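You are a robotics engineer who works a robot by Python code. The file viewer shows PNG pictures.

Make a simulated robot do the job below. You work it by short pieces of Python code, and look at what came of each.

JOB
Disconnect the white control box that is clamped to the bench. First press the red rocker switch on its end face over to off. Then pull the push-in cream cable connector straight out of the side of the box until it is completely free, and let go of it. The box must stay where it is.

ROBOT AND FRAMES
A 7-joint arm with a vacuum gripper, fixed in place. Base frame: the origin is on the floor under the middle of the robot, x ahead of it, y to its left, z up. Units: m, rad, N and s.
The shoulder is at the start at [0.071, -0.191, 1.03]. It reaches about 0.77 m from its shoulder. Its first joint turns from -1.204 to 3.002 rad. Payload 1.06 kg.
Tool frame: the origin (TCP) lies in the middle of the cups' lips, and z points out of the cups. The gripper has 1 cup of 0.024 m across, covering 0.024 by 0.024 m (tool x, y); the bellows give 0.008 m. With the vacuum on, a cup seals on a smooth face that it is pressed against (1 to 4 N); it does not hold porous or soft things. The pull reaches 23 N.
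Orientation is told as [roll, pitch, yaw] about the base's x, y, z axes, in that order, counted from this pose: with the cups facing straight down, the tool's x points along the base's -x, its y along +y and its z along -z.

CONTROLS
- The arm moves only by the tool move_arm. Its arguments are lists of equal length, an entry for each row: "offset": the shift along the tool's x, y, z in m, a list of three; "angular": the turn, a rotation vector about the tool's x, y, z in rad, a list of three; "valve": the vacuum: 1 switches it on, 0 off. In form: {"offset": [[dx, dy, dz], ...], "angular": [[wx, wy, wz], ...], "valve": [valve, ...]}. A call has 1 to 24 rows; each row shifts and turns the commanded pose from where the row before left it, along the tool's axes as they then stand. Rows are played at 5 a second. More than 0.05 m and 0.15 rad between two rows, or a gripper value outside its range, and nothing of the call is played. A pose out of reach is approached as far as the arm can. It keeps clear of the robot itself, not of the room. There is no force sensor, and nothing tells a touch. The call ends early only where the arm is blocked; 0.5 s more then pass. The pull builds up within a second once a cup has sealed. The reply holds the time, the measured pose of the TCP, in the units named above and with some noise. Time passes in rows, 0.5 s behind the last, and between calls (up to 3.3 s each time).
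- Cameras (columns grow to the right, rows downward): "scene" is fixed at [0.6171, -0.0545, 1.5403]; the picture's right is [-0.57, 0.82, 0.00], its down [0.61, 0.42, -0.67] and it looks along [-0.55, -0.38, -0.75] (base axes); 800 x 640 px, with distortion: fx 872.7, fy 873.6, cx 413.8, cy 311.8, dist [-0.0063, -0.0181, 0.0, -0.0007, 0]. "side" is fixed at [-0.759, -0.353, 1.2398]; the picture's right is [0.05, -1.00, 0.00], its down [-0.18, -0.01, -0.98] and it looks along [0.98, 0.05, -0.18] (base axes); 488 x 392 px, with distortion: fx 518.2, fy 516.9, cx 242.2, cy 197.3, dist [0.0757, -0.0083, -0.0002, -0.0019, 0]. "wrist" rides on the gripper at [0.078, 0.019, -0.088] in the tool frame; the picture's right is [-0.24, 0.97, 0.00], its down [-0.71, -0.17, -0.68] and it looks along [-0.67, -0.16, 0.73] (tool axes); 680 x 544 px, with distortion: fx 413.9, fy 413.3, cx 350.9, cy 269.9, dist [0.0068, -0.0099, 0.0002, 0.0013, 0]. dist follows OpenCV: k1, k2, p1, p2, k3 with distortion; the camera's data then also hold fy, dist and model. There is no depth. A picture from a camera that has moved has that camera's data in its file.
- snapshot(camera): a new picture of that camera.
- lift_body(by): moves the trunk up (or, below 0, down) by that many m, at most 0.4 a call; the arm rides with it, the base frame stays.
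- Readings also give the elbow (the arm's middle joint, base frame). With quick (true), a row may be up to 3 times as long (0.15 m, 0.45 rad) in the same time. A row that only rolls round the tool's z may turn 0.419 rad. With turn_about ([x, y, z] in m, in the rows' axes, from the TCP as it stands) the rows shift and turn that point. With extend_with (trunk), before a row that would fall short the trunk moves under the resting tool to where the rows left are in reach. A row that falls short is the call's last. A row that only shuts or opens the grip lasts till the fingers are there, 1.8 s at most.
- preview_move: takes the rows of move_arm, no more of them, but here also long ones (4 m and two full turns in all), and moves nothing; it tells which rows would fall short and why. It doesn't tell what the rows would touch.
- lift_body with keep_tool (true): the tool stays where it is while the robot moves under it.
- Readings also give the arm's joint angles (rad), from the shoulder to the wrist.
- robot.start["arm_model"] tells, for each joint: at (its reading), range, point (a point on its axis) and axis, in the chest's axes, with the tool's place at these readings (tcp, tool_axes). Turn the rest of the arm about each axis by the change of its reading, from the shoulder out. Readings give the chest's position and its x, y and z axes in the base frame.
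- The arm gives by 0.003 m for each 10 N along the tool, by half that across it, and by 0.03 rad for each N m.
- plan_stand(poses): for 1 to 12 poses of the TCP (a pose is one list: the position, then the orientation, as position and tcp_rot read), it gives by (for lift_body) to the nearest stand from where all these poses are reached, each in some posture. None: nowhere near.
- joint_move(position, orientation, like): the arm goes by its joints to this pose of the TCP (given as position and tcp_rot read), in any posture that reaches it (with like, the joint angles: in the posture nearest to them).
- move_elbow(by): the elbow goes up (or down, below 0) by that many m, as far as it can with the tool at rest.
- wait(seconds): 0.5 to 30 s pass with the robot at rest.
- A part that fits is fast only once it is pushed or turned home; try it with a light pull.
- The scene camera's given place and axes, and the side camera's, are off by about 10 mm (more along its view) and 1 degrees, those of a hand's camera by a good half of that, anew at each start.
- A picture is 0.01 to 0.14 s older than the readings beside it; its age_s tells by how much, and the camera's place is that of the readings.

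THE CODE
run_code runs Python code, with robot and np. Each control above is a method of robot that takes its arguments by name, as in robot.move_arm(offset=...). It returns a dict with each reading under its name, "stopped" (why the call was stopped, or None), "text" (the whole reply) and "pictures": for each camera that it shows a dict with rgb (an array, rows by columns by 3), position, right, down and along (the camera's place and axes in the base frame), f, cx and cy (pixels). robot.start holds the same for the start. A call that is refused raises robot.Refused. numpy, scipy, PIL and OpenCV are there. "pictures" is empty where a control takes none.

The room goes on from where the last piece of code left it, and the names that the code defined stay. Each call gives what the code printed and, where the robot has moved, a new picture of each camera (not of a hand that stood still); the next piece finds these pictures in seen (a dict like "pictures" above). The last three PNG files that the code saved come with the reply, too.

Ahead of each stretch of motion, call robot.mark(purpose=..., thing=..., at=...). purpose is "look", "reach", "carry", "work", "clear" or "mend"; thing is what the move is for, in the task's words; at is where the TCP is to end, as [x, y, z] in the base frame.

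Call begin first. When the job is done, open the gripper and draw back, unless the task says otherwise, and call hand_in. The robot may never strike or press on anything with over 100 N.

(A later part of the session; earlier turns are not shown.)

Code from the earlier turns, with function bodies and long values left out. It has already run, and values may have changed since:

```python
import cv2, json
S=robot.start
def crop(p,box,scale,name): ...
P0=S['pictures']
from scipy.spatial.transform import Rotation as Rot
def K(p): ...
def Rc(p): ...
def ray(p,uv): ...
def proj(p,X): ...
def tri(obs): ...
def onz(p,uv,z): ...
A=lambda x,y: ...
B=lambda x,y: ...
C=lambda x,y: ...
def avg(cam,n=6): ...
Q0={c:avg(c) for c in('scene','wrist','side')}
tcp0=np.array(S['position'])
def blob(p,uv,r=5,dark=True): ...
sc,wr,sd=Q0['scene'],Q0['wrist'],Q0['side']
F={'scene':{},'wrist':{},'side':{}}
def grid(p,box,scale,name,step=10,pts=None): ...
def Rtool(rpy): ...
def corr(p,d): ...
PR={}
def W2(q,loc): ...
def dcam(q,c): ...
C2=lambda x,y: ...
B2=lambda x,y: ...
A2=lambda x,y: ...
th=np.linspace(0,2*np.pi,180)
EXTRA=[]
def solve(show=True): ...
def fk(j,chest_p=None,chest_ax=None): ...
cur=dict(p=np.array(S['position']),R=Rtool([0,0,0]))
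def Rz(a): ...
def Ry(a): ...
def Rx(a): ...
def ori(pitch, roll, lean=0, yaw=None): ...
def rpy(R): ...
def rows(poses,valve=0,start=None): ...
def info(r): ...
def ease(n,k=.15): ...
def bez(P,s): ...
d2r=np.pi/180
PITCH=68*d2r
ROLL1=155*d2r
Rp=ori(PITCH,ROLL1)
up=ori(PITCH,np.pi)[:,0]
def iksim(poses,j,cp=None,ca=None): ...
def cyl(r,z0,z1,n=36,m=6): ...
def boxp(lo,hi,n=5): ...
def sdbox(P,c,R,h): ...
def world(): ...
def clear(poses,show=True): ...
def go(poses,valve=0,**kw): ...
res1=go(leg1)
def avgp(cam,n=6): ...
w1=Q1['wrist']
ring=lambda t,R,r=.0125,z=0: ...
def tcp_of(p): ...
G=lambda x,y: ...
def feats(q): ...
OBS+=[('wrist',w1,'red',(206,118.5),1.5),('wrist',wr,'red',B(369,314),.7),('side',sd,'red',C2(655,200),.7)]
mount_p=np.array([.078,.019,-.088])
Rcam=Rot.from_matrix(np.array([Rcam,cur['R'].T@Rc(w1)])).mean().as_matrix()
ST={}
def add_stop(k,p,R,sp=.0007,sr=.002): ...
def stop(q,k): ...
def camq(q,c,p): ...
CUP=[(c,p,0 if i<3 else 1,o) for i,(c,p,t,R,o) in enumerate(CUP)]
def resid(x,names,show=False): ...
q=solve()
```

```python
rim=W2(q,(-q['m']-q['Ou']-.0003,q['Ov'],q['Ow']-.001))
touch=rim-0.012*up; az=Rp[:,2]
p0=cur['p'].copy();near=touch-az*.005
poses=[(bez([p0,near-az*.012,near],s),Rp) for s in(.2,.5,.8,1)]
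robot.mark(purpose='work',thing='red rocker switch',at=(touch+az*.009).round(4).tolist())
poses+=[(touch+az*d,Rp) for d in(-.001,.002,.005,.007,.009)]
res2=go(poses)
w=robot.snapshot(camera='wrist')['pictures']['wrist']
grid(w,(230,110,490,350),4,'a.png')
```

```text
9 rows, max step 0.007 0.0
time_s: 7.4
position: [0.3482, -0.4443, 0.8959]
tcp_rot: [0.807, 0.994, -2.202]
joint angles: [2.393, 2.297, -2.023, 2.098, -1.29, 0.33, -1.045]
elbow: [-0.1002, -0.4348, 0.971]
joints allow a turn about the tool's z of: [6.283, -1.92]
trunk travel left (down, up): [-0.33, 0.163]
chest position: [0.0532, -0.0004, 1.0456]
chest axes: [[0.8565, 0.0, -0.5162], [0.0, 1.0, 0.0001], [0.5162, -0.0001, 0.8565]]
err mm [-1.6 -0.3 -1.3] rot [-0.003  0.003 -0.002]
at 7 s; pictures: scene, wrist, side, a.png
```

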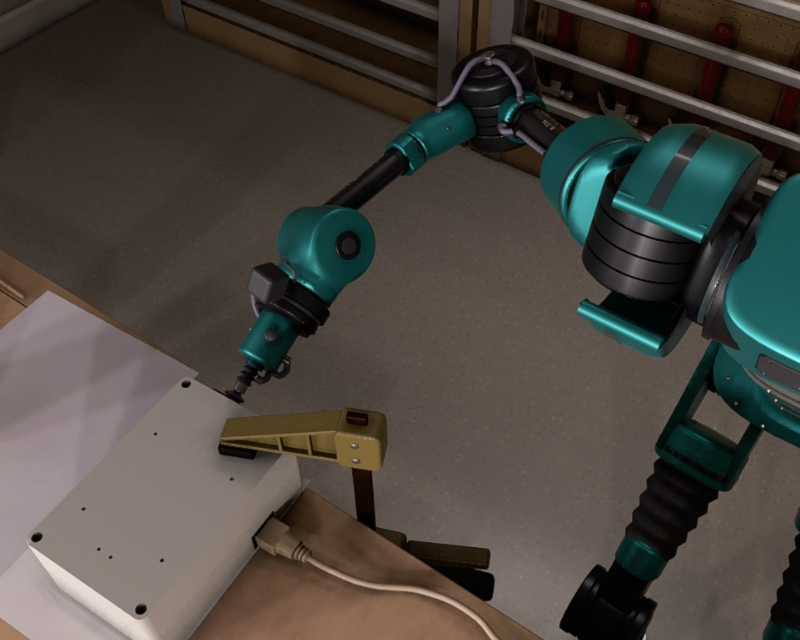

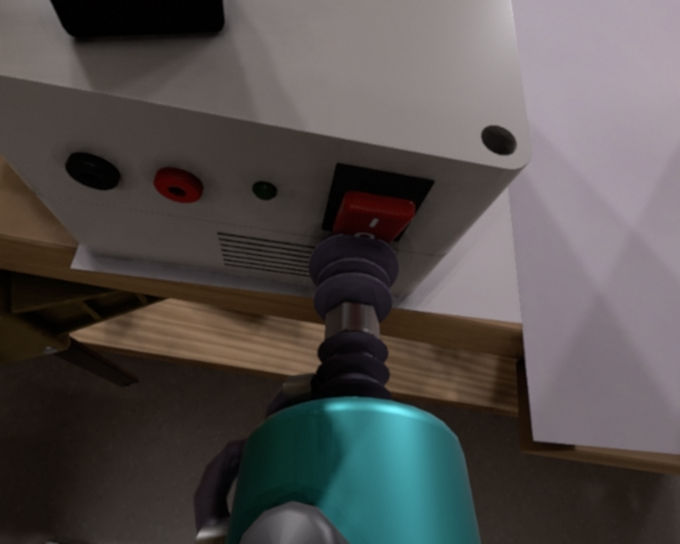

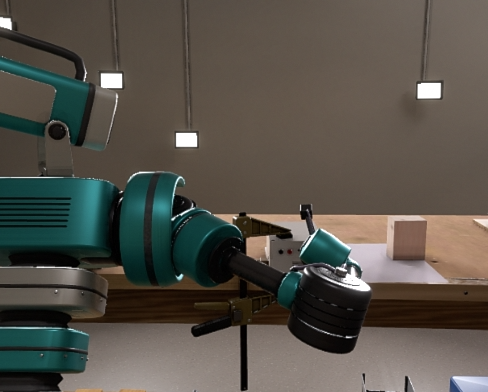

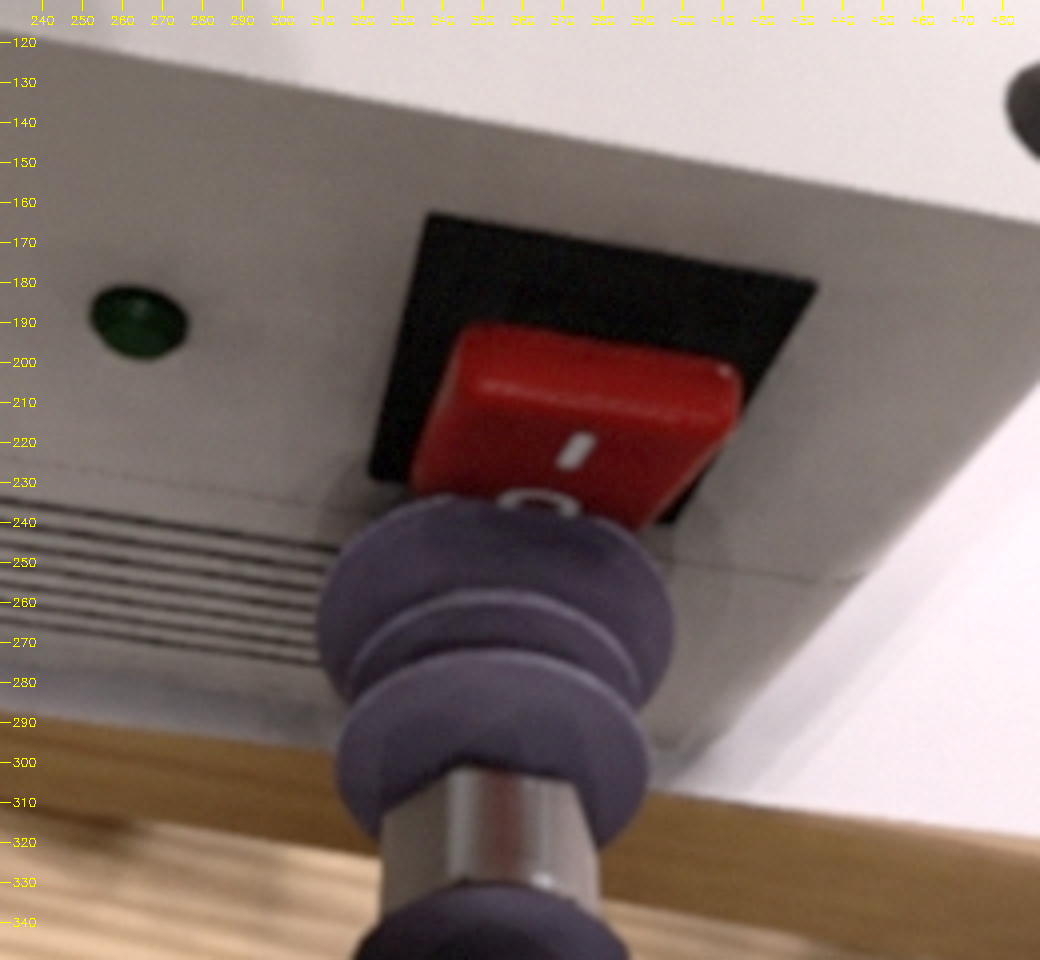

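```python
w2=avgp('wrist');w2['k']=2
add_stop(2,cur['p']*.4+.3*np.array(res2['position'])+.3*tcp_of(w2)[0],cur['R'],.001,.004)
G=lambda x,y:((x+.5)/4-.5+230,(y+.5)/4-.5+110)
OBS+=[('wrist',w2,'NR',blob(w2,(498,140),24),1.2),('wrist',w2,'bzTL',G(428,210),1.),('wrist',w2,'bzTR',G(820,284),1.),('wrist',w2,'bzBL',G(367,478),1.),('wrist',w2,'bzBR',G(676,524),1.),('wrist',w2,'led',G(140,324),1.5)]
q=solve(False)
LEAN=10*d2r
pg=W2(q,(q['cu'],q['W']+q['m']+.0135,q['cw']))
Rh=ori(0,185*d2r,LEAN);hover=pg-Rh[:,2]*.066+[0,.002,0]
p0=cur['p'].copy();b=p0-az*.026
back=[(p0-az*d,Rp) for d in(.005,.014)]
ctrl=[p0-az*.014,p0-az*.06+[0,0,.0],[.31,-.445,1.02],[.42,-.43,1.01],[.412,-.335,1.0],hover]
ss=np.linspace(0,1,400);pts=np.array([bez(ctrl,s) for s in ss]);L=np.r_[0,np.cumsum(np.linalg.norm(np.diff(pts,axis=0),axis=1))];print(L[-1])
n=18;v=np.minimum(1,np.minimum((np.arange(n)+.5)/n/.15*.3+.7,(1-(np.arange(n)+.5)/n)/.25*.8+.2));e=np.cumsum(v)/v.sum()
def sm(s): s=np.clip(s,0,1);return .5*s+.5*(3*s*s-2*s**3)
leg2=back+[(bez(ctrl,np.interp(s*L[-1],L,ss)),ori(PITCH*(1-sm(s/.95)),ROLL1+(185*d2r-ROLL1)*s,LEAN*sm(s))) for s in e]
print(hover);clear(leg2[3:]);clear(leg2[6:-3]);r2=rows(leg2);info(r2)
print(np.array([p for p,R in leg2]))
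print(robot.preview_move(**r2)['text'])
Rg=ori(0,232*d2r,LEAN)
down=[(hover+(pg-hover)*s,ori(0,(185+47*min(1,s*1.5))*d2r,LEAN)) for s in np.linspace(0,1,9)[1:]]
J=iksim(leg2+down+[(pg+[0,.04,0],Rg)],res2['joint angles'],res2['chest position'],res2['chest axes']);print(J[::3],J[-1]);print(fk(J[-2],res2['chest position'],res2['chest axes'])[2])
```

```text
0.2548629017625977
[ 0.4063 -0.3245  0.9435]
valve-clamp 7.5@16; cup-box 17.0@16; cup-clamp 17.3@10; stalk-clamp 23.1@11; stalk-box 24.2@16; body-clamp 25.2@16; hose-clamp 34.5@14
cup-clamp 17.3@7; valve-clamp 22.1@10; stalk-clamp 23.1@8; cup-box 28.7@10; hose-clamp 35.2@10; body-clamp 36.5@10; stalk-box 36.8@10
20 rows, max step 0.0161 0.102
[[ 0.3452 -0.4442  0.8991]
 [ 0.3368 -0.4446  0.9025]
 [ 0.327  -0.445   0.9094]
 [ 0.3201 -0.4451  0.9215]
 [ 0.3184 -0.4443  0.937 ]
 [ 0.3219 -0.4423  0.9525]
 [ 0.3293 -0.4388  0.9664]
 [ 0.3394 -0.4338  0.9778]
 [ 0.351  -0.427   0.9866]
 [ 0.3632 -0.4184  0.9926]
 [ 0.3751 -0.4081  0.9959]
 [ 0.3859 -0.3963  0.9964]
 [ 0.395  -0.3831  0.9944]
 [ 0.4019 -0.3693  0.9899]
 [ 0.4062 -0.3555  0.9829]
 [ 0.4082 -0.3426  0.9735]
 [ 0.4082 -0.3337  0.9638]
 [ 0.4075 -0.3283  0.9549]
 [ 0.4068 -0.3256  0.948 ]
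 [ 0.4063 -0.3245  0.9435]]
every row is in reach
[[ 2.3959  2.3135 -2.0189  2.1026 -1.2678  0.3415 -1.0739]
 [ 2.2259  2.3597 -1.8187  2.1574 -1.228   0.4306 -0.9634]
 [ 1.8605  2.2535 -1.3271  2.139  -1.2734  0.6585 -0.5226]
 [ 1.485   2.0281 -0.7724  2.0112 -1.3528  1.0714 -0.1294]
 [ 0.7015  2.0266 -0.0465  1.8656 -1.2851  1.2869  0.1181]
 [ 0.3162  2.2721  0.1279  1.7989 -1.0978  1.2689  0.2751]
 [ 0.2103  2.3485  0.1367  1.8177 -1.0602  1.2216  0.3878]
 [ 0.1863  2.391   0.0672  1.8398 -1.041   1.1191  0.6961]
 [ 0.1476  2.4563 -0.026   1.856  -0.9942  0.9824  1.1235]
 [ 0.0893  2.4626 -0.0528  1.8572 -1.0078  0.9043  1.1806]] [ 0.0496  2.5512  0.0157  1.9085 -0.9714  0.8723  1.2794]
[[ 0.0703 -0.1248  1.0353]
 [ 0.0703 -0.1918  1.0353]
 [ 0.1012 -0.2487  1.0985]
 [ 0.1985 -0.3824  1.2328]
 [ 0.2819 -0.3878  1.1908]
 [ 0.4054 -0.3062  1.0586]
 [ 0.4058 -0.3158  1.0045]]
at 7 s; pictures: scene, wrist, side
```

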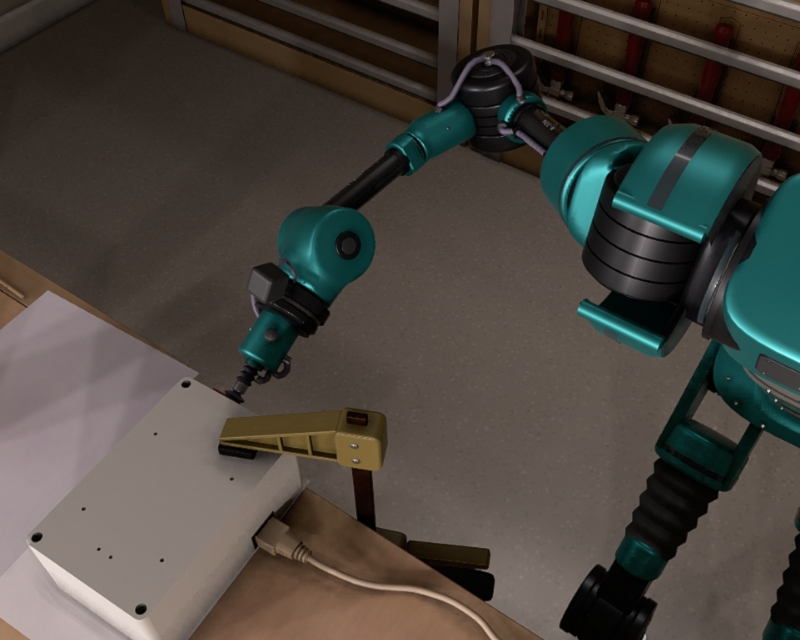

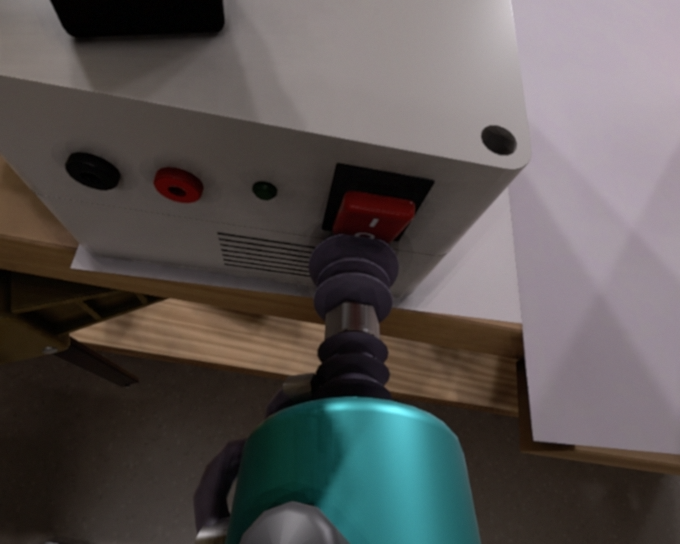

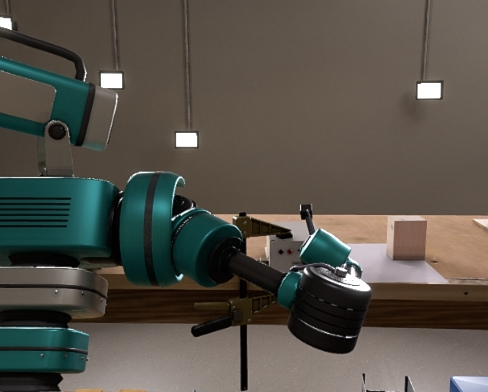

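```python
hover=pg-Rh[:,2]*.073+[0,.002,0]
ctrl=[p0-az*.022,p0-az*.062,[.305,-.445,1.025],[.425,-.435,1.015],[.414,-.335,1.008],hover]
pts=np.array([bez(ctrl,s) for s in ss]);L=np.r_[0,np.cumsum(np.linalg.norm(np.diff(pts,axis=0),axis=1))]
back=[(p0-az*d,Rp) for d in(.005,.014,.022)]
e=ease(18,.18)
leg2=[(bez(ctrl,np.interp(s*L[-1],L,ss)),ori(PITCH*(1-sm(s/.95)),ROLL1+(187*d2r-ROLL1)*s,LEAN*sm(s))) for s in e]
clear(leg2)
robot.mark(purpose='clear',thing='red rocker switch',at=back[-1][0].round(4).tolist())
go(back)
robot.mark(purpose='reach',thing='cream cable connector',at=hover.round(4).tolist())
res3=go(leg2)
```

```text
valve-clamp 12.5@17; cup-box 22.0@17; cup-clamp 22.5@13; stalk-clamp 27.4@13; body-clamp 28.6@17; stalk-box 29.8@17; hose-clamp 35.5@17
3 rows, max step 0.009 0.0
time_s: 8.3
position: [0.3287, -0.4451, 0.9065]
tcp_rot: [0.809, 0.994, -2.202]
joint angles: [2.395, 2.379, -1.983, 2.133, -1.244, 0.393, -1.105]
elbow: [-0.1145, -0.4179, 0.9685]
joints allow a turn about the tool's z of: [6.109, -1.92]
trunk travel left (down, up): [-0.33, 0.163]
chest position: [0.0534, -0.0003, 1.0456]
chest axes: [[0.8564, 0.0, -0.5164], [0.0, 1.0, 0.0], [0.5164, 0.0, 0.8564]]
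err mm [-0.7 -0.1  1. ] rot [-0.003  0.002 -0.004]
18 rows, max step 0.0168 0.106
time_s: 12.3
position: [0.406, -0.3223, 0.9505]
tcp_rot: [0.173, 0.021, 3.066]
joint angles: [1.998, 1.211, -1.161, 1.799, -1.691, 1.977, 0.607]
elbow: [0.2009, -0.463, 1.0527]
joints allow a turn about the tool's z of: [2.269, -3.491]
trunk travel left (down, up): [-0.33, 0.163]
chest position: [0.05, 0.0003, 1.0618]
chest axes: [[0.8667, 0.0, -0.4988], [0.0, 1.0, 0.0], [0.4988, 0.0, 0.8667]]
err mm [-0.3  1.   0.1] rot [ 0.     0.    -0.004]
at 12 s; pictures: scene, wrist, side
```

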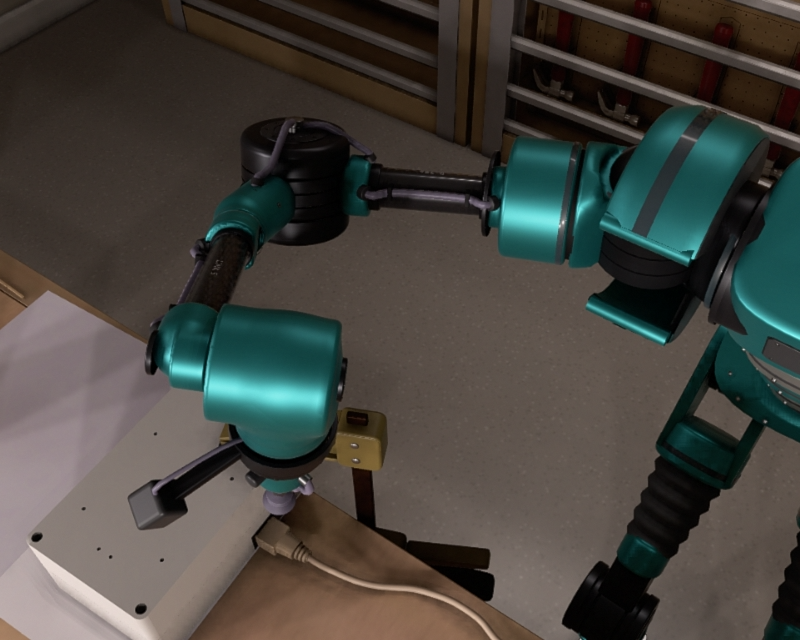

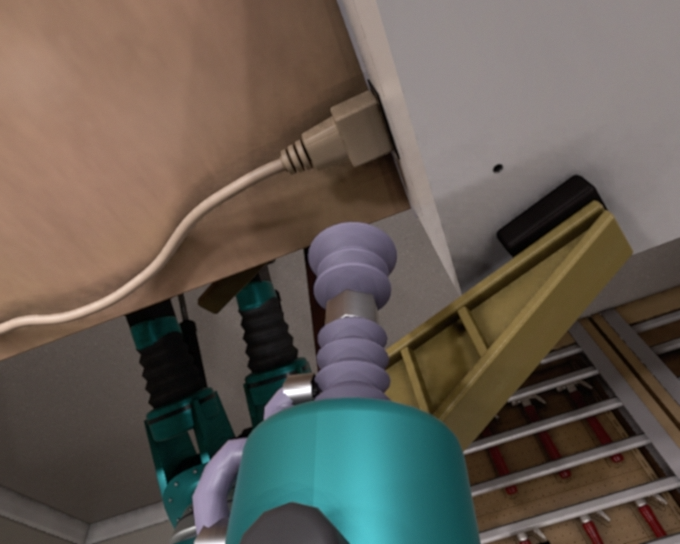

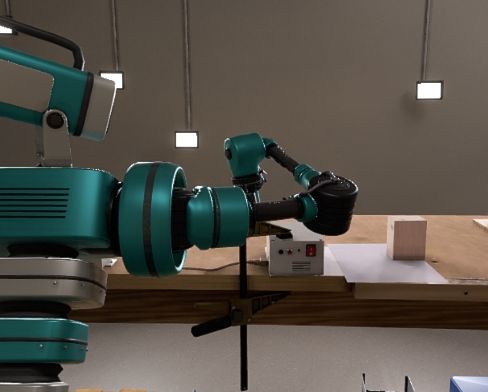

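```python
Q3={c:avgp(c) for c in('scene','wrist','side')};w3=Q3['wrist'];w3['k']=3
add_stop(3,cur['p']*.6+.2*np.array(res3['position'])+.2*tcp_of(w3)[0],cur['R'])
print(tcp_of(w3)[0],cur['p'])
for i in range(6): q[f's3_{i}']=0
f=feats(q)
grid(w3,(265,60,425,210),7,'a.png',pts=proj(camq(q,'wrist',w3),[W2(q,f[n]) for n in('cWN','cWF','cON','cOF','cOFb','root')]))
grid(w3,(320,0,680,330),3,'b.png',step=20)
grid(Q3['scene'],(235,465,325,575),9,'c.png',pts=proj(camq(q,'scene',sc),ring(*stop(q,3))))
```

```text
[ 0.4047 -0.3233  0.9491] [ 0.4063 -0.3233  0.9504]
at 12 s; pictures: a.png, b.png, c.png
```

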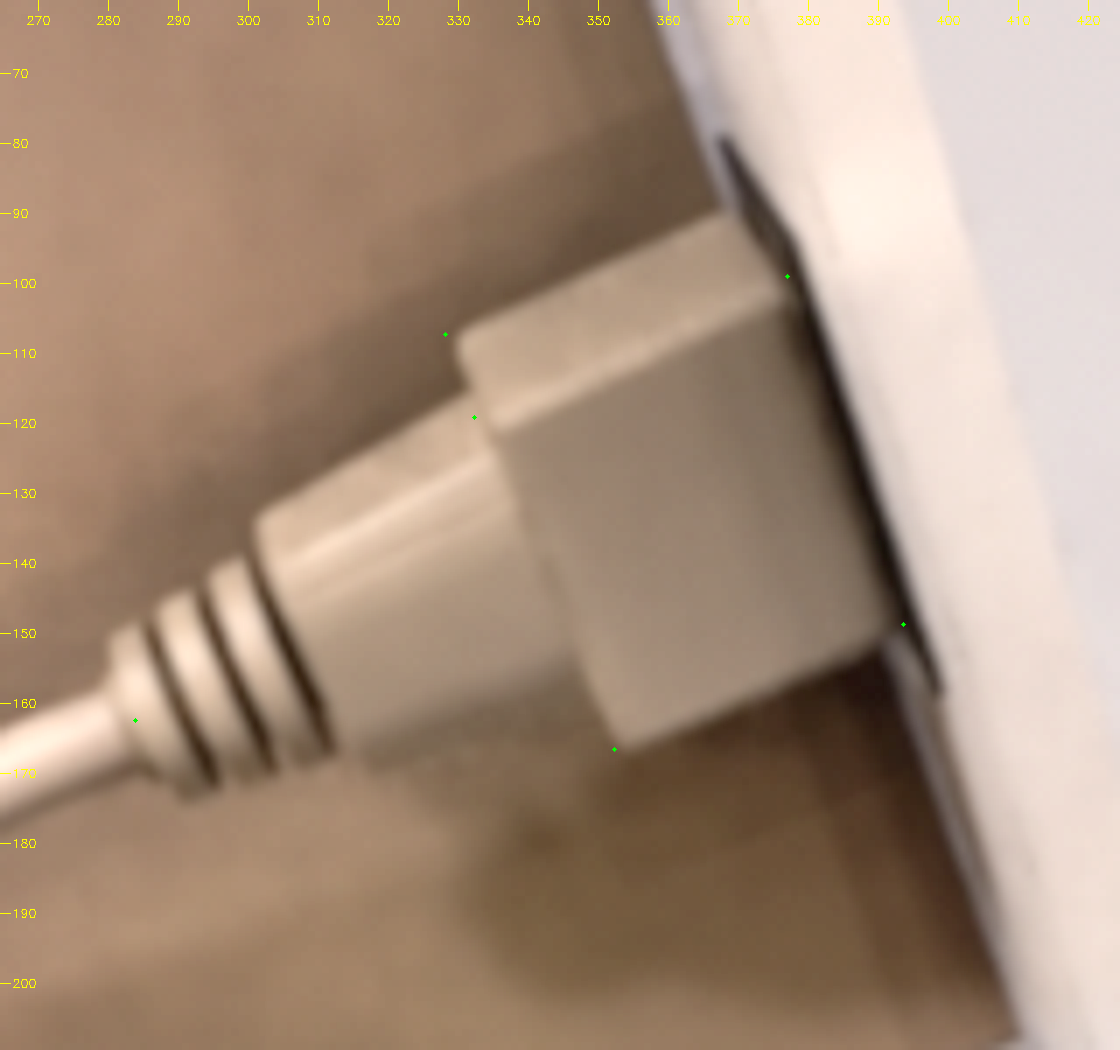

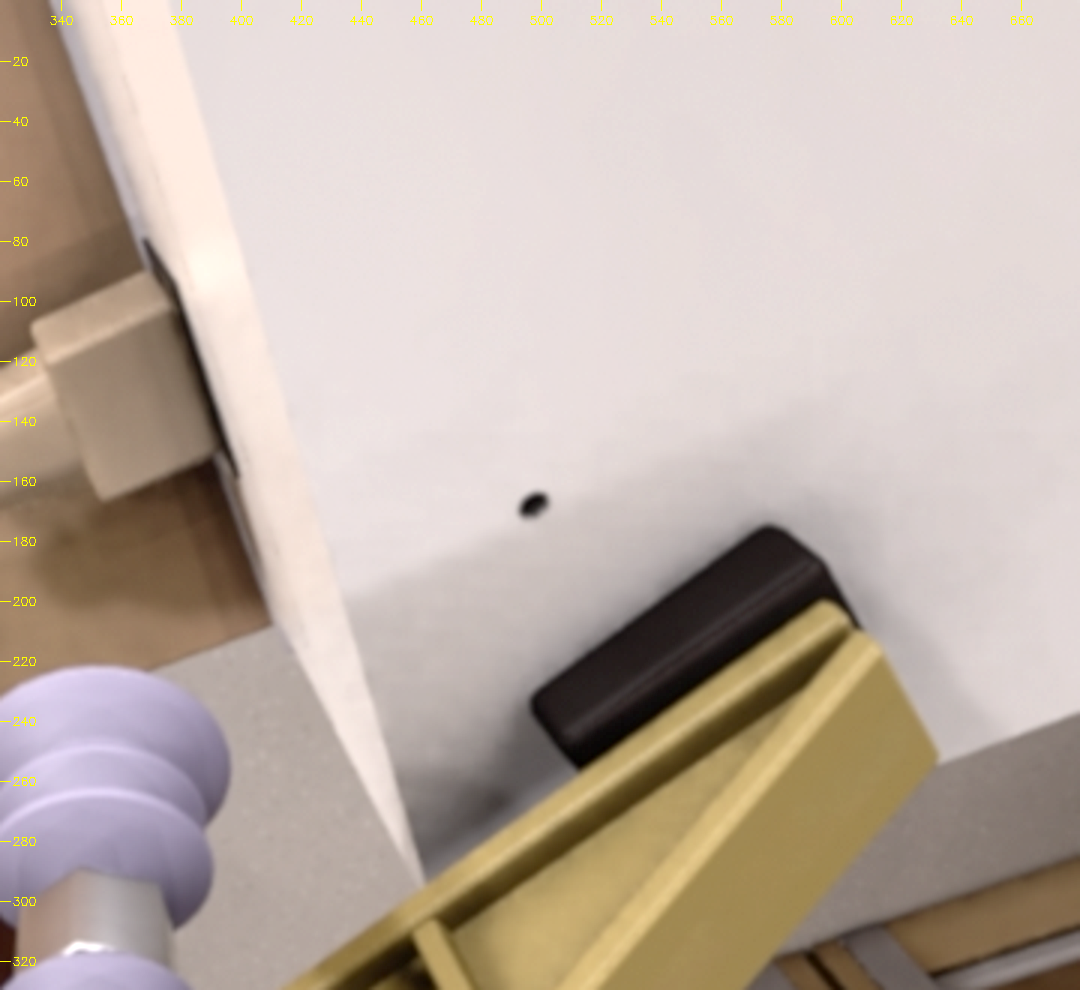

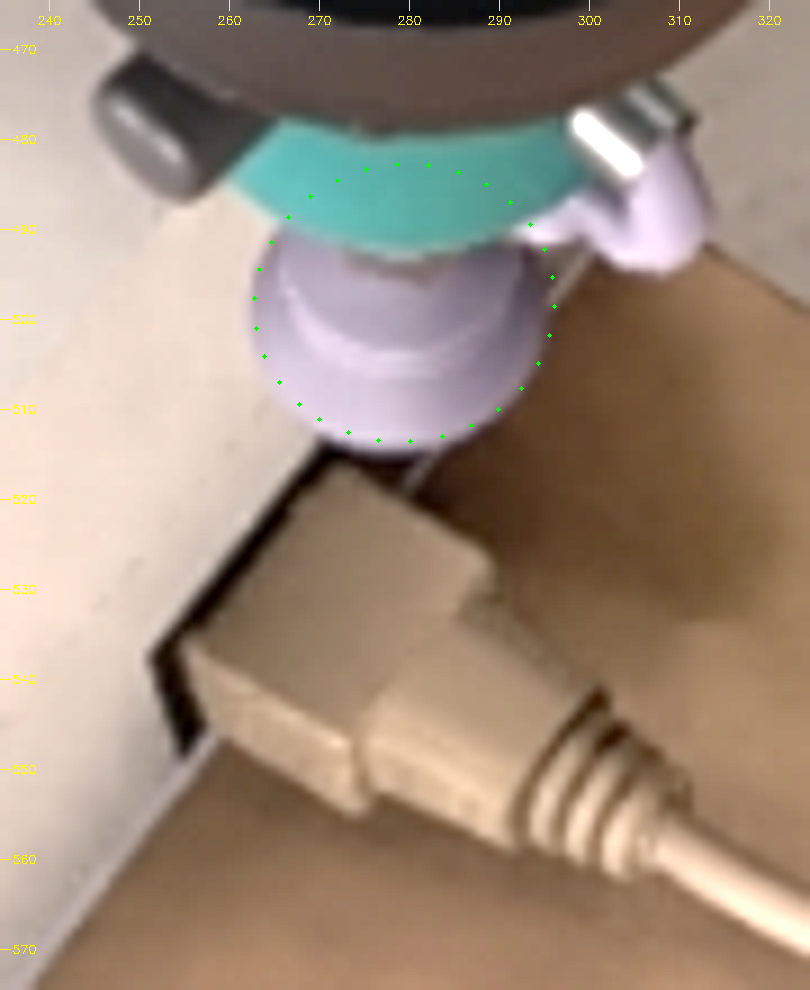

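```python
G=lambda x,y:((x+.5)/7-.5+265,(y+.5)/7-.5+60)
_feats2=feats
def feats(q):
    f=_feats2(q);v0=q['W']+q['ms'];cu,cw,cW,cL,cH=[q[k] for k in('cu','cw','cW','cL','cH')]
    f.update(h3=(q['h3u'],q['h3v'],0),cWN=(cu-cW/2,v0+.0007,cw),cWF=(cu+cW/2,v0+.0007,cw),cON=(cu-cW/2,v0+cL,cw),cOF=(cu+cW/2,v0+cL,cw),
      cOFb=(cu+cW/2,v0+cL,cw-cH),cONb=(cu-cW/2,v0+cL,cw-cH),root=(cu,v0+q['cr'],cw-cH/2-q['droop']),cC=(cu,v0+cL/2,cw),
      sTN=(cu-q['sw'],v0+.0005,cw-cH/2+q['sh']),sTF=(cu+q['sw'],v0+.0005,cw-cH/2+q['sh']),sBF=(cu+q['sw'],v0+.0005,cw-cH/2-q['sh']),
      tipF=(q['tu'],q['tv'],q['tw']))
    return f
PR.update(ms=(.0075,.002),h3u=(.04,1),h3v=(.09,1),sw=(.014,1),sh=(.01,1),droop=(0,.001),tu=(.035,1),tv=(.07,1),tw=(.02,1))
OBS+=[('wrist',w3,'h3',blob(w3,(497.5,168),8),.6),('scene',sc,'h3',F['scene']['h3'],.3),
 ('wrist',w3,'cWF',G(783,297),1.5),('wrist',w3,'cWN',G(897,632),1.5),('wrist',w3,'cON',G(620,757),1.),('wrist',w3,'cOF',G(492,430),1.),('wrist',w3,'cOFb',G(450,338),1.),('wrist',w3,'root',G(125,715),2),
 ('wrist',w3,'sTN',G(945,697),1.),('wrist',w3,'sTF',G(798,243),1.),('wrist',w3,'sBF',G(719,130),1.),
 ('scene',sc,'sTN',A2(398,128),.6),('scene',sc,'sTF',A2(135,458),.6),('scene',sc,'sBF',A2(184,594),.6),
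 ('wrist',w3,'tipF',(320+880/3-.3,640/3-.3),2),('scene',sc,'tipF',(219.5,438),.8),('wrist',wr,'tipF',(180+290/3,200+370/3),1.)]
CUP+=[('scene',Q3['scene'],3,dict(l=235+249/9-.5,r=235+549/9-.5,b=465+452/9-.5))]
# wall top edge in w3
im=cv2.GaussianBlur(w3['rgb'].astype(float),(0,0),1);sig=im[...,0]-im[...,2]
E=[]
for v in(10,40,70,110,150,190,230,260):
    u0=int(np.interp(v,[0,80,135,200,290],[375.5,399,415,436,460]));g=-np.gradient(sig[v,u0-7:u0+8]);g=np.clip(g-.4*g.max(),0,None);E.append((u0-7+(g*np.arange(15)).sum()/g.sum(),v))
print(np.round(E,1).tolist())
def edge(q):
    c=camq(q,'wrist',w3);a,b=W2(q,(0,q['W']+q['ms'],0)),W2(q,(.1,q['W']+q['ms'],0));n=np.cross(a-c['position'],b-c['position']);n/=np.linalg.norm(n)
    return [ray(c,e)[1]@n*414/1.2 for e in E]
EXTRA[:]=[edge]
q=solve();print(np.round(edge(q),1));print(stop(q,3)[0],cur['p'])
```

```text
[[378.4, 10.0], [386.9, 40.0], [395.7, 70.0], [407.5, 110.0], [419.0, 150.0], [430.6, 190.0], [442.3, 230.0], [451.3, 260.0]]
scene None cWN [-1.1 -0.2]
scene None root [ 1.5 -0.8]
wrist 3 cWF [ 1.8 -1.5]
wrist 3 cWN [ 1.7 -0.4]
wrist 3 cOF [-1.2 -0.3]
cup wrist [-0.1 -0.  -0.1]
cup scene [ 0.1 -0.1  0.1]
cup side [ 0.2  0.  -0.2]
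cup scene [-0.2  0.  -0.1]
cup scene [ 0.1  0.1 -0.4]
scene0=0.0023±0.0030, scene1=0.0032±0.0025, scene2=-0.0015±0.0027, scene3=-0.0088±0.0034, scene4=-0.0030±0.0043, scene5=0.0007±0.0026, side0=0.0020±0.0051, side1=-0.0017±0.0053, side2=0.0074±0.0063, side3=-0.0001±0.0050, side4=0.0009±0.0049, side5=0.0118±0.0053, wrist0=-0.0001±0.0003, wrist1=0.0017±0.0005, wrist2=0.0014±0.0009, wrist3=-0.0014±0.0026, wrist4=-0.0047±0.0026, wrist5=-0.0016±0.0034, bx=0.3624±0.0007, by=-0.4663±0.0006, bz=0.9376±0.0007, yaw=0.0495±0.0037, L=0.1672±0.0007, W=0.1052±0.0005, H=0.0780±0.0500, m=0.0071±0.0007, h1u=0.0514±0.0004, h1v=0.0123±0.0003, h2u=0.1314±0.0006, h2v=0.0124±0.0004, ledv=0.0488±0.0004, ledw=-0.0210±0.0007, ledu=0.0017±0.0007, Ov=0.0227±0.0003, Ow=-0.0251±0.0008, Ou=0.0079±0.0006, Iw=-0.0145±0.0008, Iu=0.0055±0.0007, cu=0.0505±0.0005, cw=-0.0584±0.0008, cW=0.0220±0.0004, cL=0.0197±0.0003, cH=0.0148±0.0009, cr=0.0467±0.0007, R=0.0125±0.0001, cup_dz=-0.0001±0.0006, bzw=0.0109±0.0001, bzt=-0.0070±0.0007, bzb=-0.0353±0.0009, ju=0.0026±0.0009, redv=0.0690±0.0005, blkv=0.0900±1.0000, jw=-0.0242±0.0010, s0_0=-0.0000±0.0007, s0_1=0.0001±0.0007, s0_2=-0.0001±0.0007, s0_3=-0.0002±0.0019, s0_4=0.0001±0.0019, s0_5=0.0006±0.0018, s1_0=0.0000±0.0005, s1_1=-0.0004±0.0005, s1_2=-0.0001±0.0005, s1_3=0.0003±0.0019, s1_4=0.0000±0.0020, s1_5=-0.0003±0.0020, s2_0=-0.0005±0.0006, s2_1=0.0004±0.0005, s2_2=0.0002±0.0006, s2_3=-0.0002±0.0035, s2_4=-0.0007±0.0039, s2_5=0.0008±0.0037, s3_0=0.0002±0.0006, s3_1=0.0001±0.0005, s3_2=0.0000±0.0006, s3_3=0.0002±0.0019, s3_4=0.0002±0.0019, s3_5=-0.0005±0.0019, ms=0.0076±0.0004, h3u=0.0511±0.0005, h3v=0.0926±0.0004, sw=0.0145±0.0002, sh=0.0107±0.0005, droop=0.0005±0.0008, tu=0.0353±0.0006, tv=0.0704±0.0006, tw=0.0189±0.0008
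NR [ 0.3624 -0.4663  0.9376]
FR [ 0.5294 -0.4581  0.9376]
NL [ 0.3572 -0.3612  0.9376]
FL [ 0.5242 -0.3529  0.9376]
h1 [ 0.4131 -0.4515  0.9376]
h2 [ 0.4931 -0.4475  0.9376]
led [ 0.3513 -0.4181  0.9166]
O [ 0.3463 -0.4444  0.9125]
I [ 0.3487 -0.4443  0.9231]
cWN [ 0.3963 -0.351   0.8792]
cWF [ 0.4182 -0.3499  0.8792]
cON [ 0.3953 -0.3321  0.8792]
cOF [ 0.4173 -0.331   0.8792]
cOFb [ 0.4173 -0.331   0.8645]
cONb [ 0.3953 -0.3321  0.8645]
root [ 0.405  -0.3045  0.8713]
cC [ 0.4068 -0.3413  0.8792]
bzTL [ 0.3527 -0.4332  0.9306]
bzTR [ 0.3538 -0.455   0.9306]
bzBL [ 0.3527 -0.4332  0.9023]
bzBR [ 0.3538 -0.455   0.9023]
red [ 0.3494 -0.3979  0.9134]
blk [ 0.3483 -0.3769  0.9134]
h3 [ 0.4089 -0.3713  0.9376]
sTN [ 0.3928 -0.3514  0.8826]
sTF [ 0.4217 -0.3499  0.8826]
sBF [ 0.4217 -0.3499  0.8611]
tipF [ 0.3942 -0.3943  0.9565]
[-0.2 -0.3 -0.2 -0.  -0.  -0.   0.   0.3]
[ 0.4061 -0.323   0.9502] [ 0.4063 -0.3233  0.9504]
at 12 s; pictures: none, as the robot has not moved
```

```python
c3=camq(q,'wrist',w3);scC=camq(q,'scene',sc);sdC=camq(q,'side',sd)
print('rib top',tri([(scC,(277.5,436)),(c3,(481,356))]),'rib bottom',tri([(scC,(281,450)),(c3,(461,311))]))
print('rib2 top',tri([(scC,(307.5,434)),(c3,(425,411))]),'rib2 bottom',tri([(scC,(310.5,454)),(c3,(403,351))]))
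print('head',tri([(scC,(357,414)),(sdC,(242.3,212.5))]))
def world():
    Rb=Rz(q['yaw']);m=q['m'];ca=np.array([-.406,.914,0]);n=np.array([.914,.406,0]);Rk=np.stack([n,ca,[0,0,1]],1)
    e=np.array([.3945,-.3945,0])-n*.0105
    return {'box':[(W2(q,(q['L']/2,q['W']/2,-.04)),Rb,np.array([q['L']/2+m,q['W']/2+q['ms'],.04]))],
       'bench':[(np.array([.85,-.3,.841]),np.eye(3),np.array([.5,1,.017]))],
       'clamp':[(e+ca*(.008+.016*i)+[0,0,(.936+.961+.0054*i)/2],Rk,np.array([.0105,.008,(.025+.0054*i)/2])) for i in range(6)]+
               [(e+ca*.114+[0,0,.968],Rk,np.array([.013,.019,.025])),(e+ca*.11+[0,0,.8],Rk,np.array([.004,.008,.2]))]}
ROLL3=227*d2r
Rg=ori(0,ROLL3,LEAN);ag=Rg[:,2]
pg=W2(q,(q['cu'],q['W']+q['ms']+.0133,q['cw']+.0012))
p0=cur['p'].copy();pre3=pg-ag*.005
e=ease(9,.25)
leg3=[(p0+(pre3-p0)*s,ori(0,187*d2r+(ROLL3-187*d2r)*min(1,(i+1)/7),LEAN)) for i,s in enumerate(e)]
clear(leg3);clear([(pg+ag*.006,Rg)]);r3=rows(leg3);info(r3);print(pg,pre3)
vv=Rz(q['yaw'])[:,1]
print(robot.preview_move(**rows(leg3+[(pg+ag*.006,Rg),(pg+vv*.04,Rg)]))['text'])
```

```text
rib top (array([ 0.3738, -0.3482,  0.9731]), [array([0.3, 0.4]), array([1.3, 0.3])]) rib bottom (array([ 0.3736, -0.3483,  0.9543]), [array([-0.3, -0.6]), array([-1.7, -0.5])])
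rib2 top (array([ 0.3615, -0.3278,  0.9775]), [array([0.4, 0.9]), array([2.3, 0.9])]) rib2 bottom (array([ 0.3636, -0.3264,  0.9546]), [array([-0.1, -0.3]), array([-0.7, -0.3])])
head (array([ 0.3387, -0.2965,  1.0036]), [array([-0., -0.]), array([-0.,  0.])])
valve-clamp 1.3@2; cup-box 2.2@8; flange-clamp 4.3@8; body-box 5.6@8; stalk-box 5.7@8; body-clamp 17.3@8; hose-box 17.8@8
cup-box 0.3@0; body-box 1.5@0; flange-clamp 3.0@0; stalk-box 3.8@0; valve-clamp 7.2@0; wrist-clamp 14.0@0; cup-bench 14.4@0
9 rows, max step 0.0092 0.1
[ 0.4066 -0.3379  0.8804] [ 0.4066 -0.337   0.8854]
every row is in reach
at 12 s; pictures: scene, wrist, side
```

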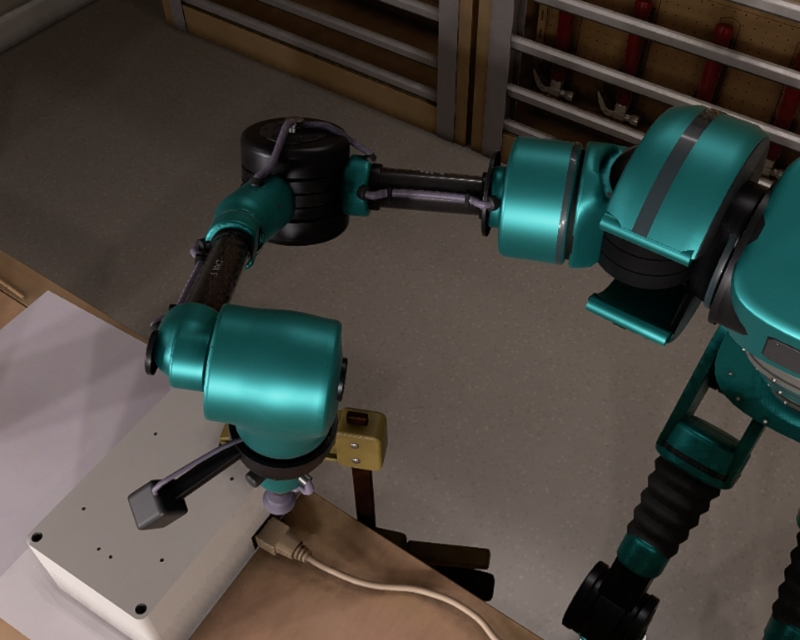

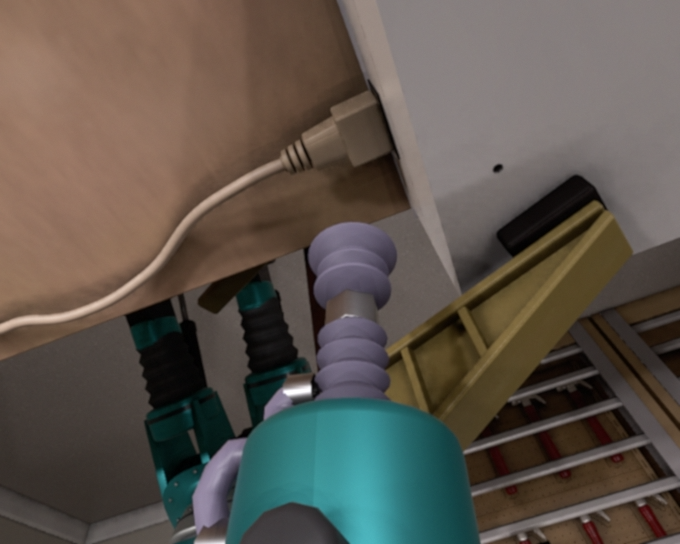

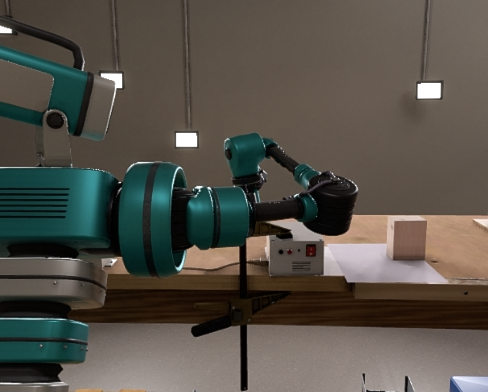

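```python
ROLL3=230*d2r;Rg=ori(0,ROLL3,LEAN)
sd_=[.02,.06,.12,.21,.33,.48,.64,.79,.9,.97,1];sr_=[.12,.31,.5,.69,.86,.96,1,1,1,1,1]
leg3=[(p0+(pre3-p0)*s,ori(0,187*d2r+(ROLL3-187*d2r)*r,LEAN)) for s,r in zip(sd_,sr_)]
clear(leg3)
robot.mark(purpose='reach',thing='cream cable connector',at=pre3.round(4).tolist())
res4=go(leg3)
Q4={c:avgp(c) for c in('scene','wrist','side')};w4=Q4['wrist'];w4['k']=4
add_stop(4,cur['p']*.6+.2*np.array(res4['position'])+.2*tcp_of(w4)[0],cur['R'])
for i in range(6): q[f's4_{i}']=0
grid(Q4['scene'],(225,480,335,585),9,'a.png',pts=proj(scC,ring(cur['p'],cur['R'])))
grid(Q4['side'],(230,205,300,285),12,'b.png',pts=proj(sdC,ring(cur['p'],cur['R'])[::3]))
```

```text
cup-box 2.2@10; flange-clamp 4.4@10; valve-clamp 4.7@3; body-box 5.6@10; stalk-box 5.7@10; hose-box 17.1@10; body-clamp 17.3@10
11 rows, max step 0.0106 0.143
time_s: 14.8
position: [0.407, -0.3364, 0.8864]
tcp_rot: [0.116, 0.13, 2.328]
joint angles: [1.824, 1.265, -1.168, 1.819, -1.768, 1.813, 1.323]
elbow: [0.1803, -0.4706, 1.0312]
joints allow a turn about the tool's z of: [1.571, -4.189]
trunk travel left (down, up): [-0.347, 0.146]
chest position: [0.05, 0.0003, 1.0618]
chest axes: [[0.8667, 0.0, -0.4988], [0.0, 1.0, 0.0], [0.4988, 0.0, 0.8667]]
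err mm [0.4 0.6 1. ] rot [0.    0.005 0.002]
at 15 s; pictures: scene, wrist, side, a.png, b.png
```

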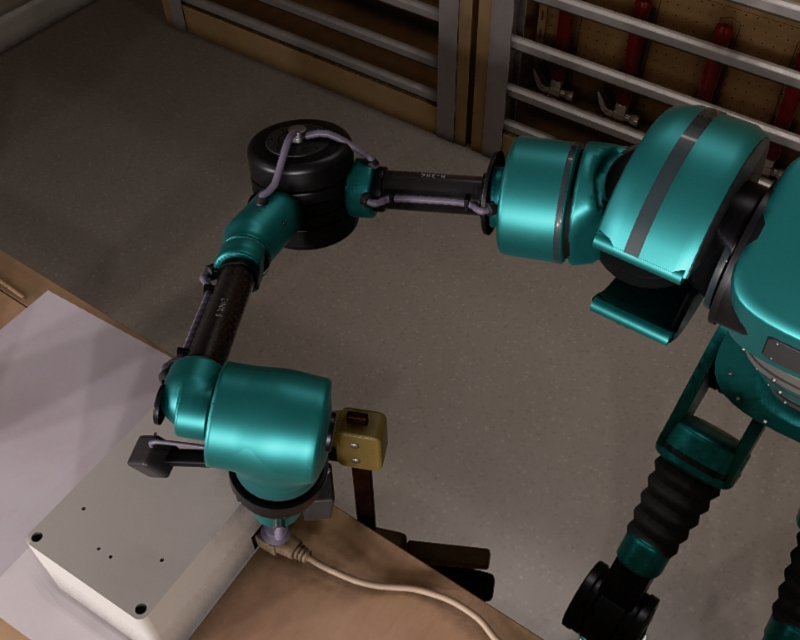

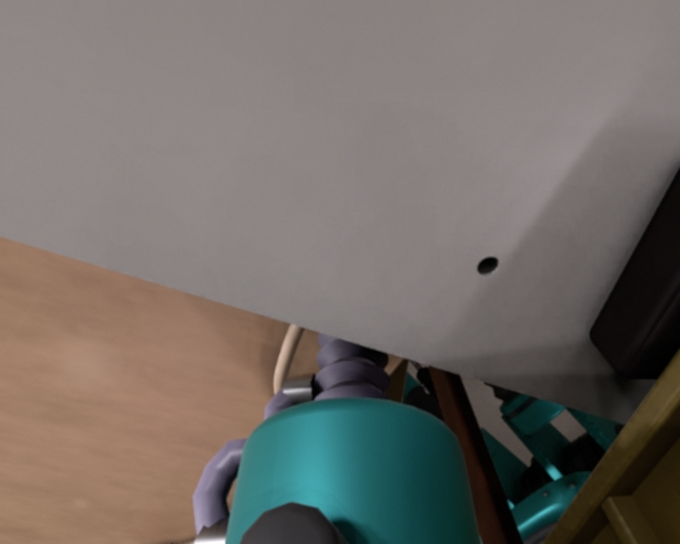

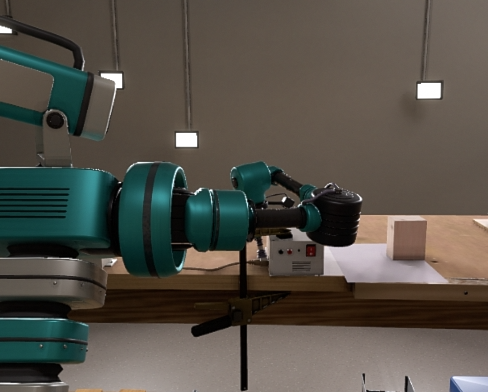

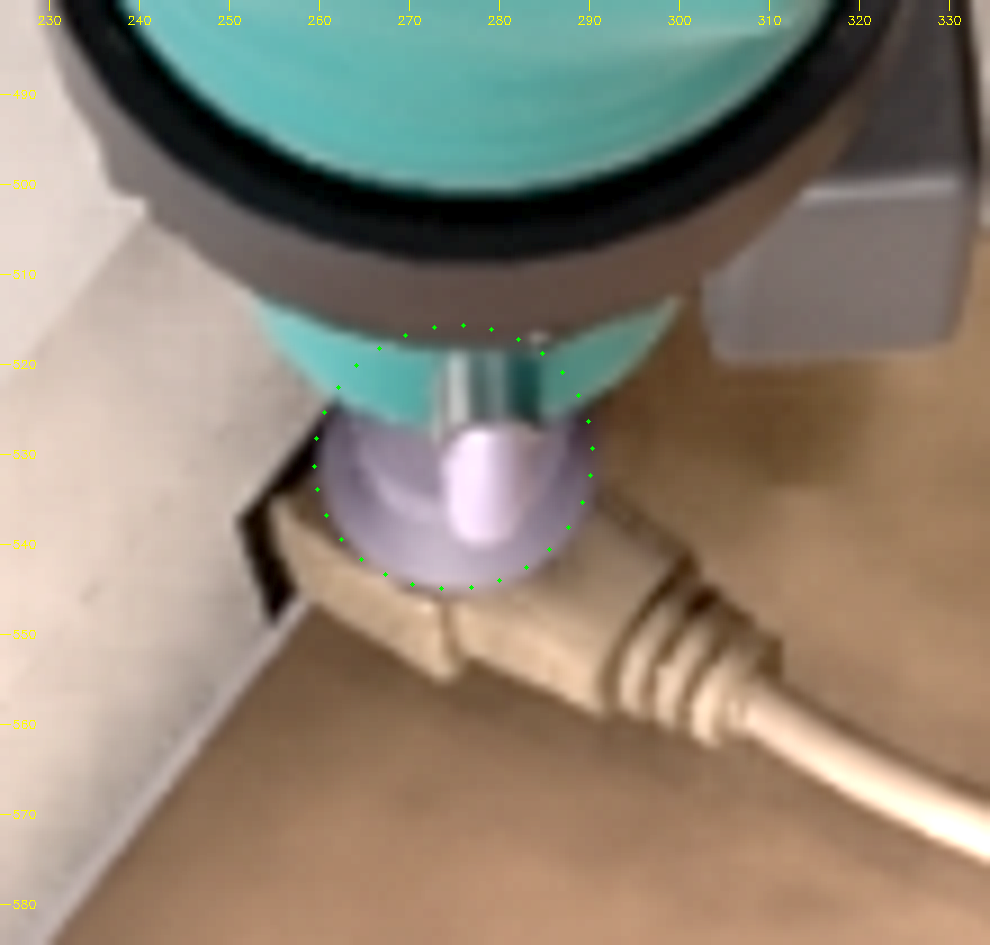

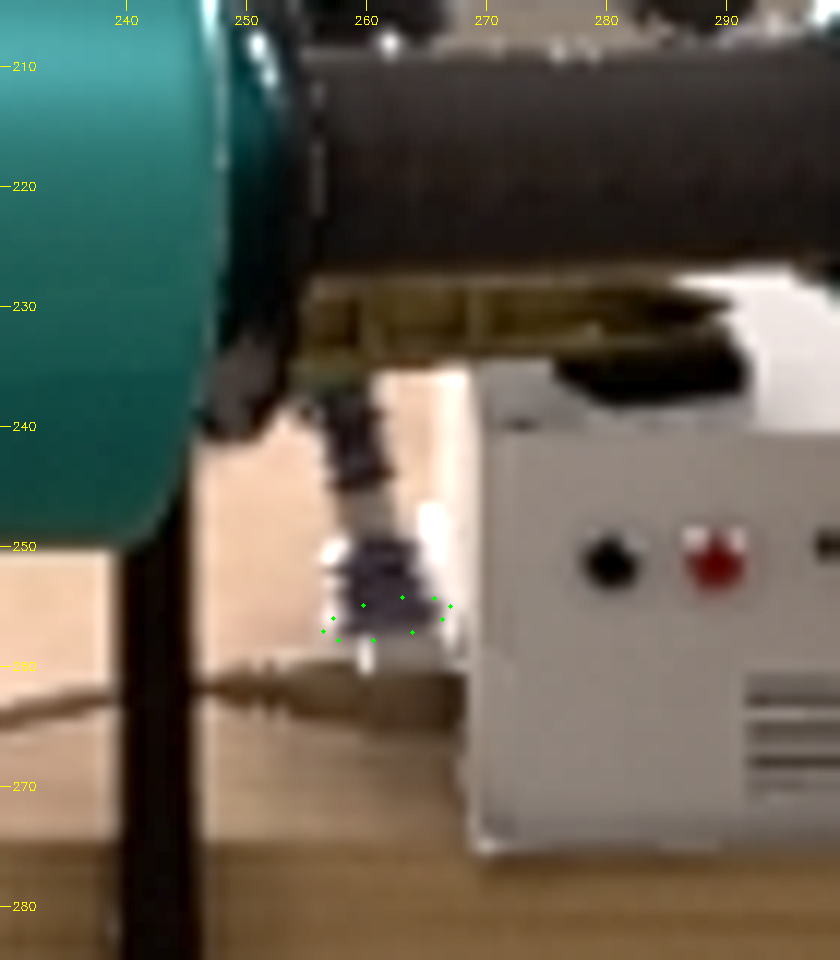

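```python
def edgepts(p,us,line):
    im=cv2.GaussianBlur(p['rgb'].astype(float),(0,0),1);sig=im[...,0]-im[...,2];E=[]
    for u in us:
        v0=int(line(u));g=np.gradient(sig[v0-8:v0+9,u]);g=np.clip(g-.4*g.max(),0,None);E.append((u,v0-8+(g*np.arange(17)).sum()/g.sum()))
    return E
E4=edgepts(w4,range(20,270,40),lambda u:238+u*(331-238)/320);print(np.round(E4,1).tolist())
def mkedge(w,E):
    def fn(q):
        c=camq(q,'wrist',w);a,b=W2(q,(0,q['W']+q['ms'],0)),W2(q,(.1,q['W']+q['ms'],0));n=np.cross(a-c['position'],b-c['position']);n/=np.linalg.norm(n)
        return [ray(c,e)[1]@n*414/2 for e in E]
    return fn
EXTRA.append(mkedge(w4,E4))
OBS+=[('wrist',w4,'h3',blob(w4,(488,265),16),1.)]
CUP+=[('scene',Q4['scene'],4,dict(l=225+316/9-.5,r=225+597/9-.5,b=480+591/9-.5))]
q=solve(False)
def loc(q,P): return Rz(q['yaw']).T@(P-W2(q,(q['cu'],q['W']+q['ms'],q['cw'])))*1000
print('cup rel. connector top at wall (mm):',loc(q,stop(q,4)[0]),'cmd',loc(q,cur['p']),np.round(EXTRA[-1](q),1))
print({k:round(q[k],4) for k in('bx','by','bz','yaw','cw','cu','ms','W')})
```

```text
[[20.0, 242.2], [60.0, 254.2], [100.0, 266.3], [140.0, 278.2], [180.0, 290.3], [220.0, 302.3], [260.0, 314.6]]
cup rel. connector top at wall (mm): [-0.0898 14.4715  5.7586] cmd [ 0.0551 14.0767  6.0871] [-0.1 -0.1 -0.1  0.  -0.   0.  -0.1]
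{'bx': np.float64(0.3624), 'by': np.float64(-0.4663), 'bz': np.float64(0.9376), 'yaw': np.float64(0.0499), 'cw': np.float64(-0.0583), 'cu': np.float64(0.0505), 'ms': np.float64(0.0076), 'W': np.float64(0.1052)}
at 15 s; pictures: none, as the robot has not moved
```

```python
p0=cur['p'].copy();vv=Rz(q['yaw'])[:,1];ag=Rg[:,2]
ds=[.003,.006,.0085,.0103]
poses=[(p0+ag*d-vv*.0002*d/.0103,Rg) for d in ds];poses+=[poses[-1]]*3
robot.mark(purpose='reach',thing='cream cable connector',at=poses[-1][0].round(4).tolist())
res5=go(poses,1)
def look(k):
    Q={c:avgp(c,4) for c in('scene','wrist','side')}
    grid(Q['scene'],(225,480,365,605),8,'a.png',pts=proj(scC,ring(cur['p'],cur['R'])))
    grid(Q['side'],(225,225,295,285),12,'b.png')
    return Q
Q5=look(5)
```

```text
7 rows, max step 0.003 0.0
time_s: 16.2
position: [0.4071, -0.3369, 0.8772]
tcp_rot: [0.107, 0.134, 2.326]
joint angles: [1.805, 1.272, -1.171, 1.822, -1.78, 1.784, 1.325]
elbow: [0.1819, -0.472, 1.0329]
joints allow a turn about the tool's z of: [1.571, -4.189]
trunk travel left (down, up): [-0.347, 0.146]
chest position: [0.0498, 0.0007, 1.0619]
chest axes: [[0.8668, -0.0002, -0.4986], [0.0, 1.0, -0.0004], [0.4986, 0.0003, 0.8668]]
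err mm [0.4 2.1 2. ] rot [ 0.004 -0.005  0.001]
at 16 s; pictures: scene, wrist, side, a.png, b.png
```

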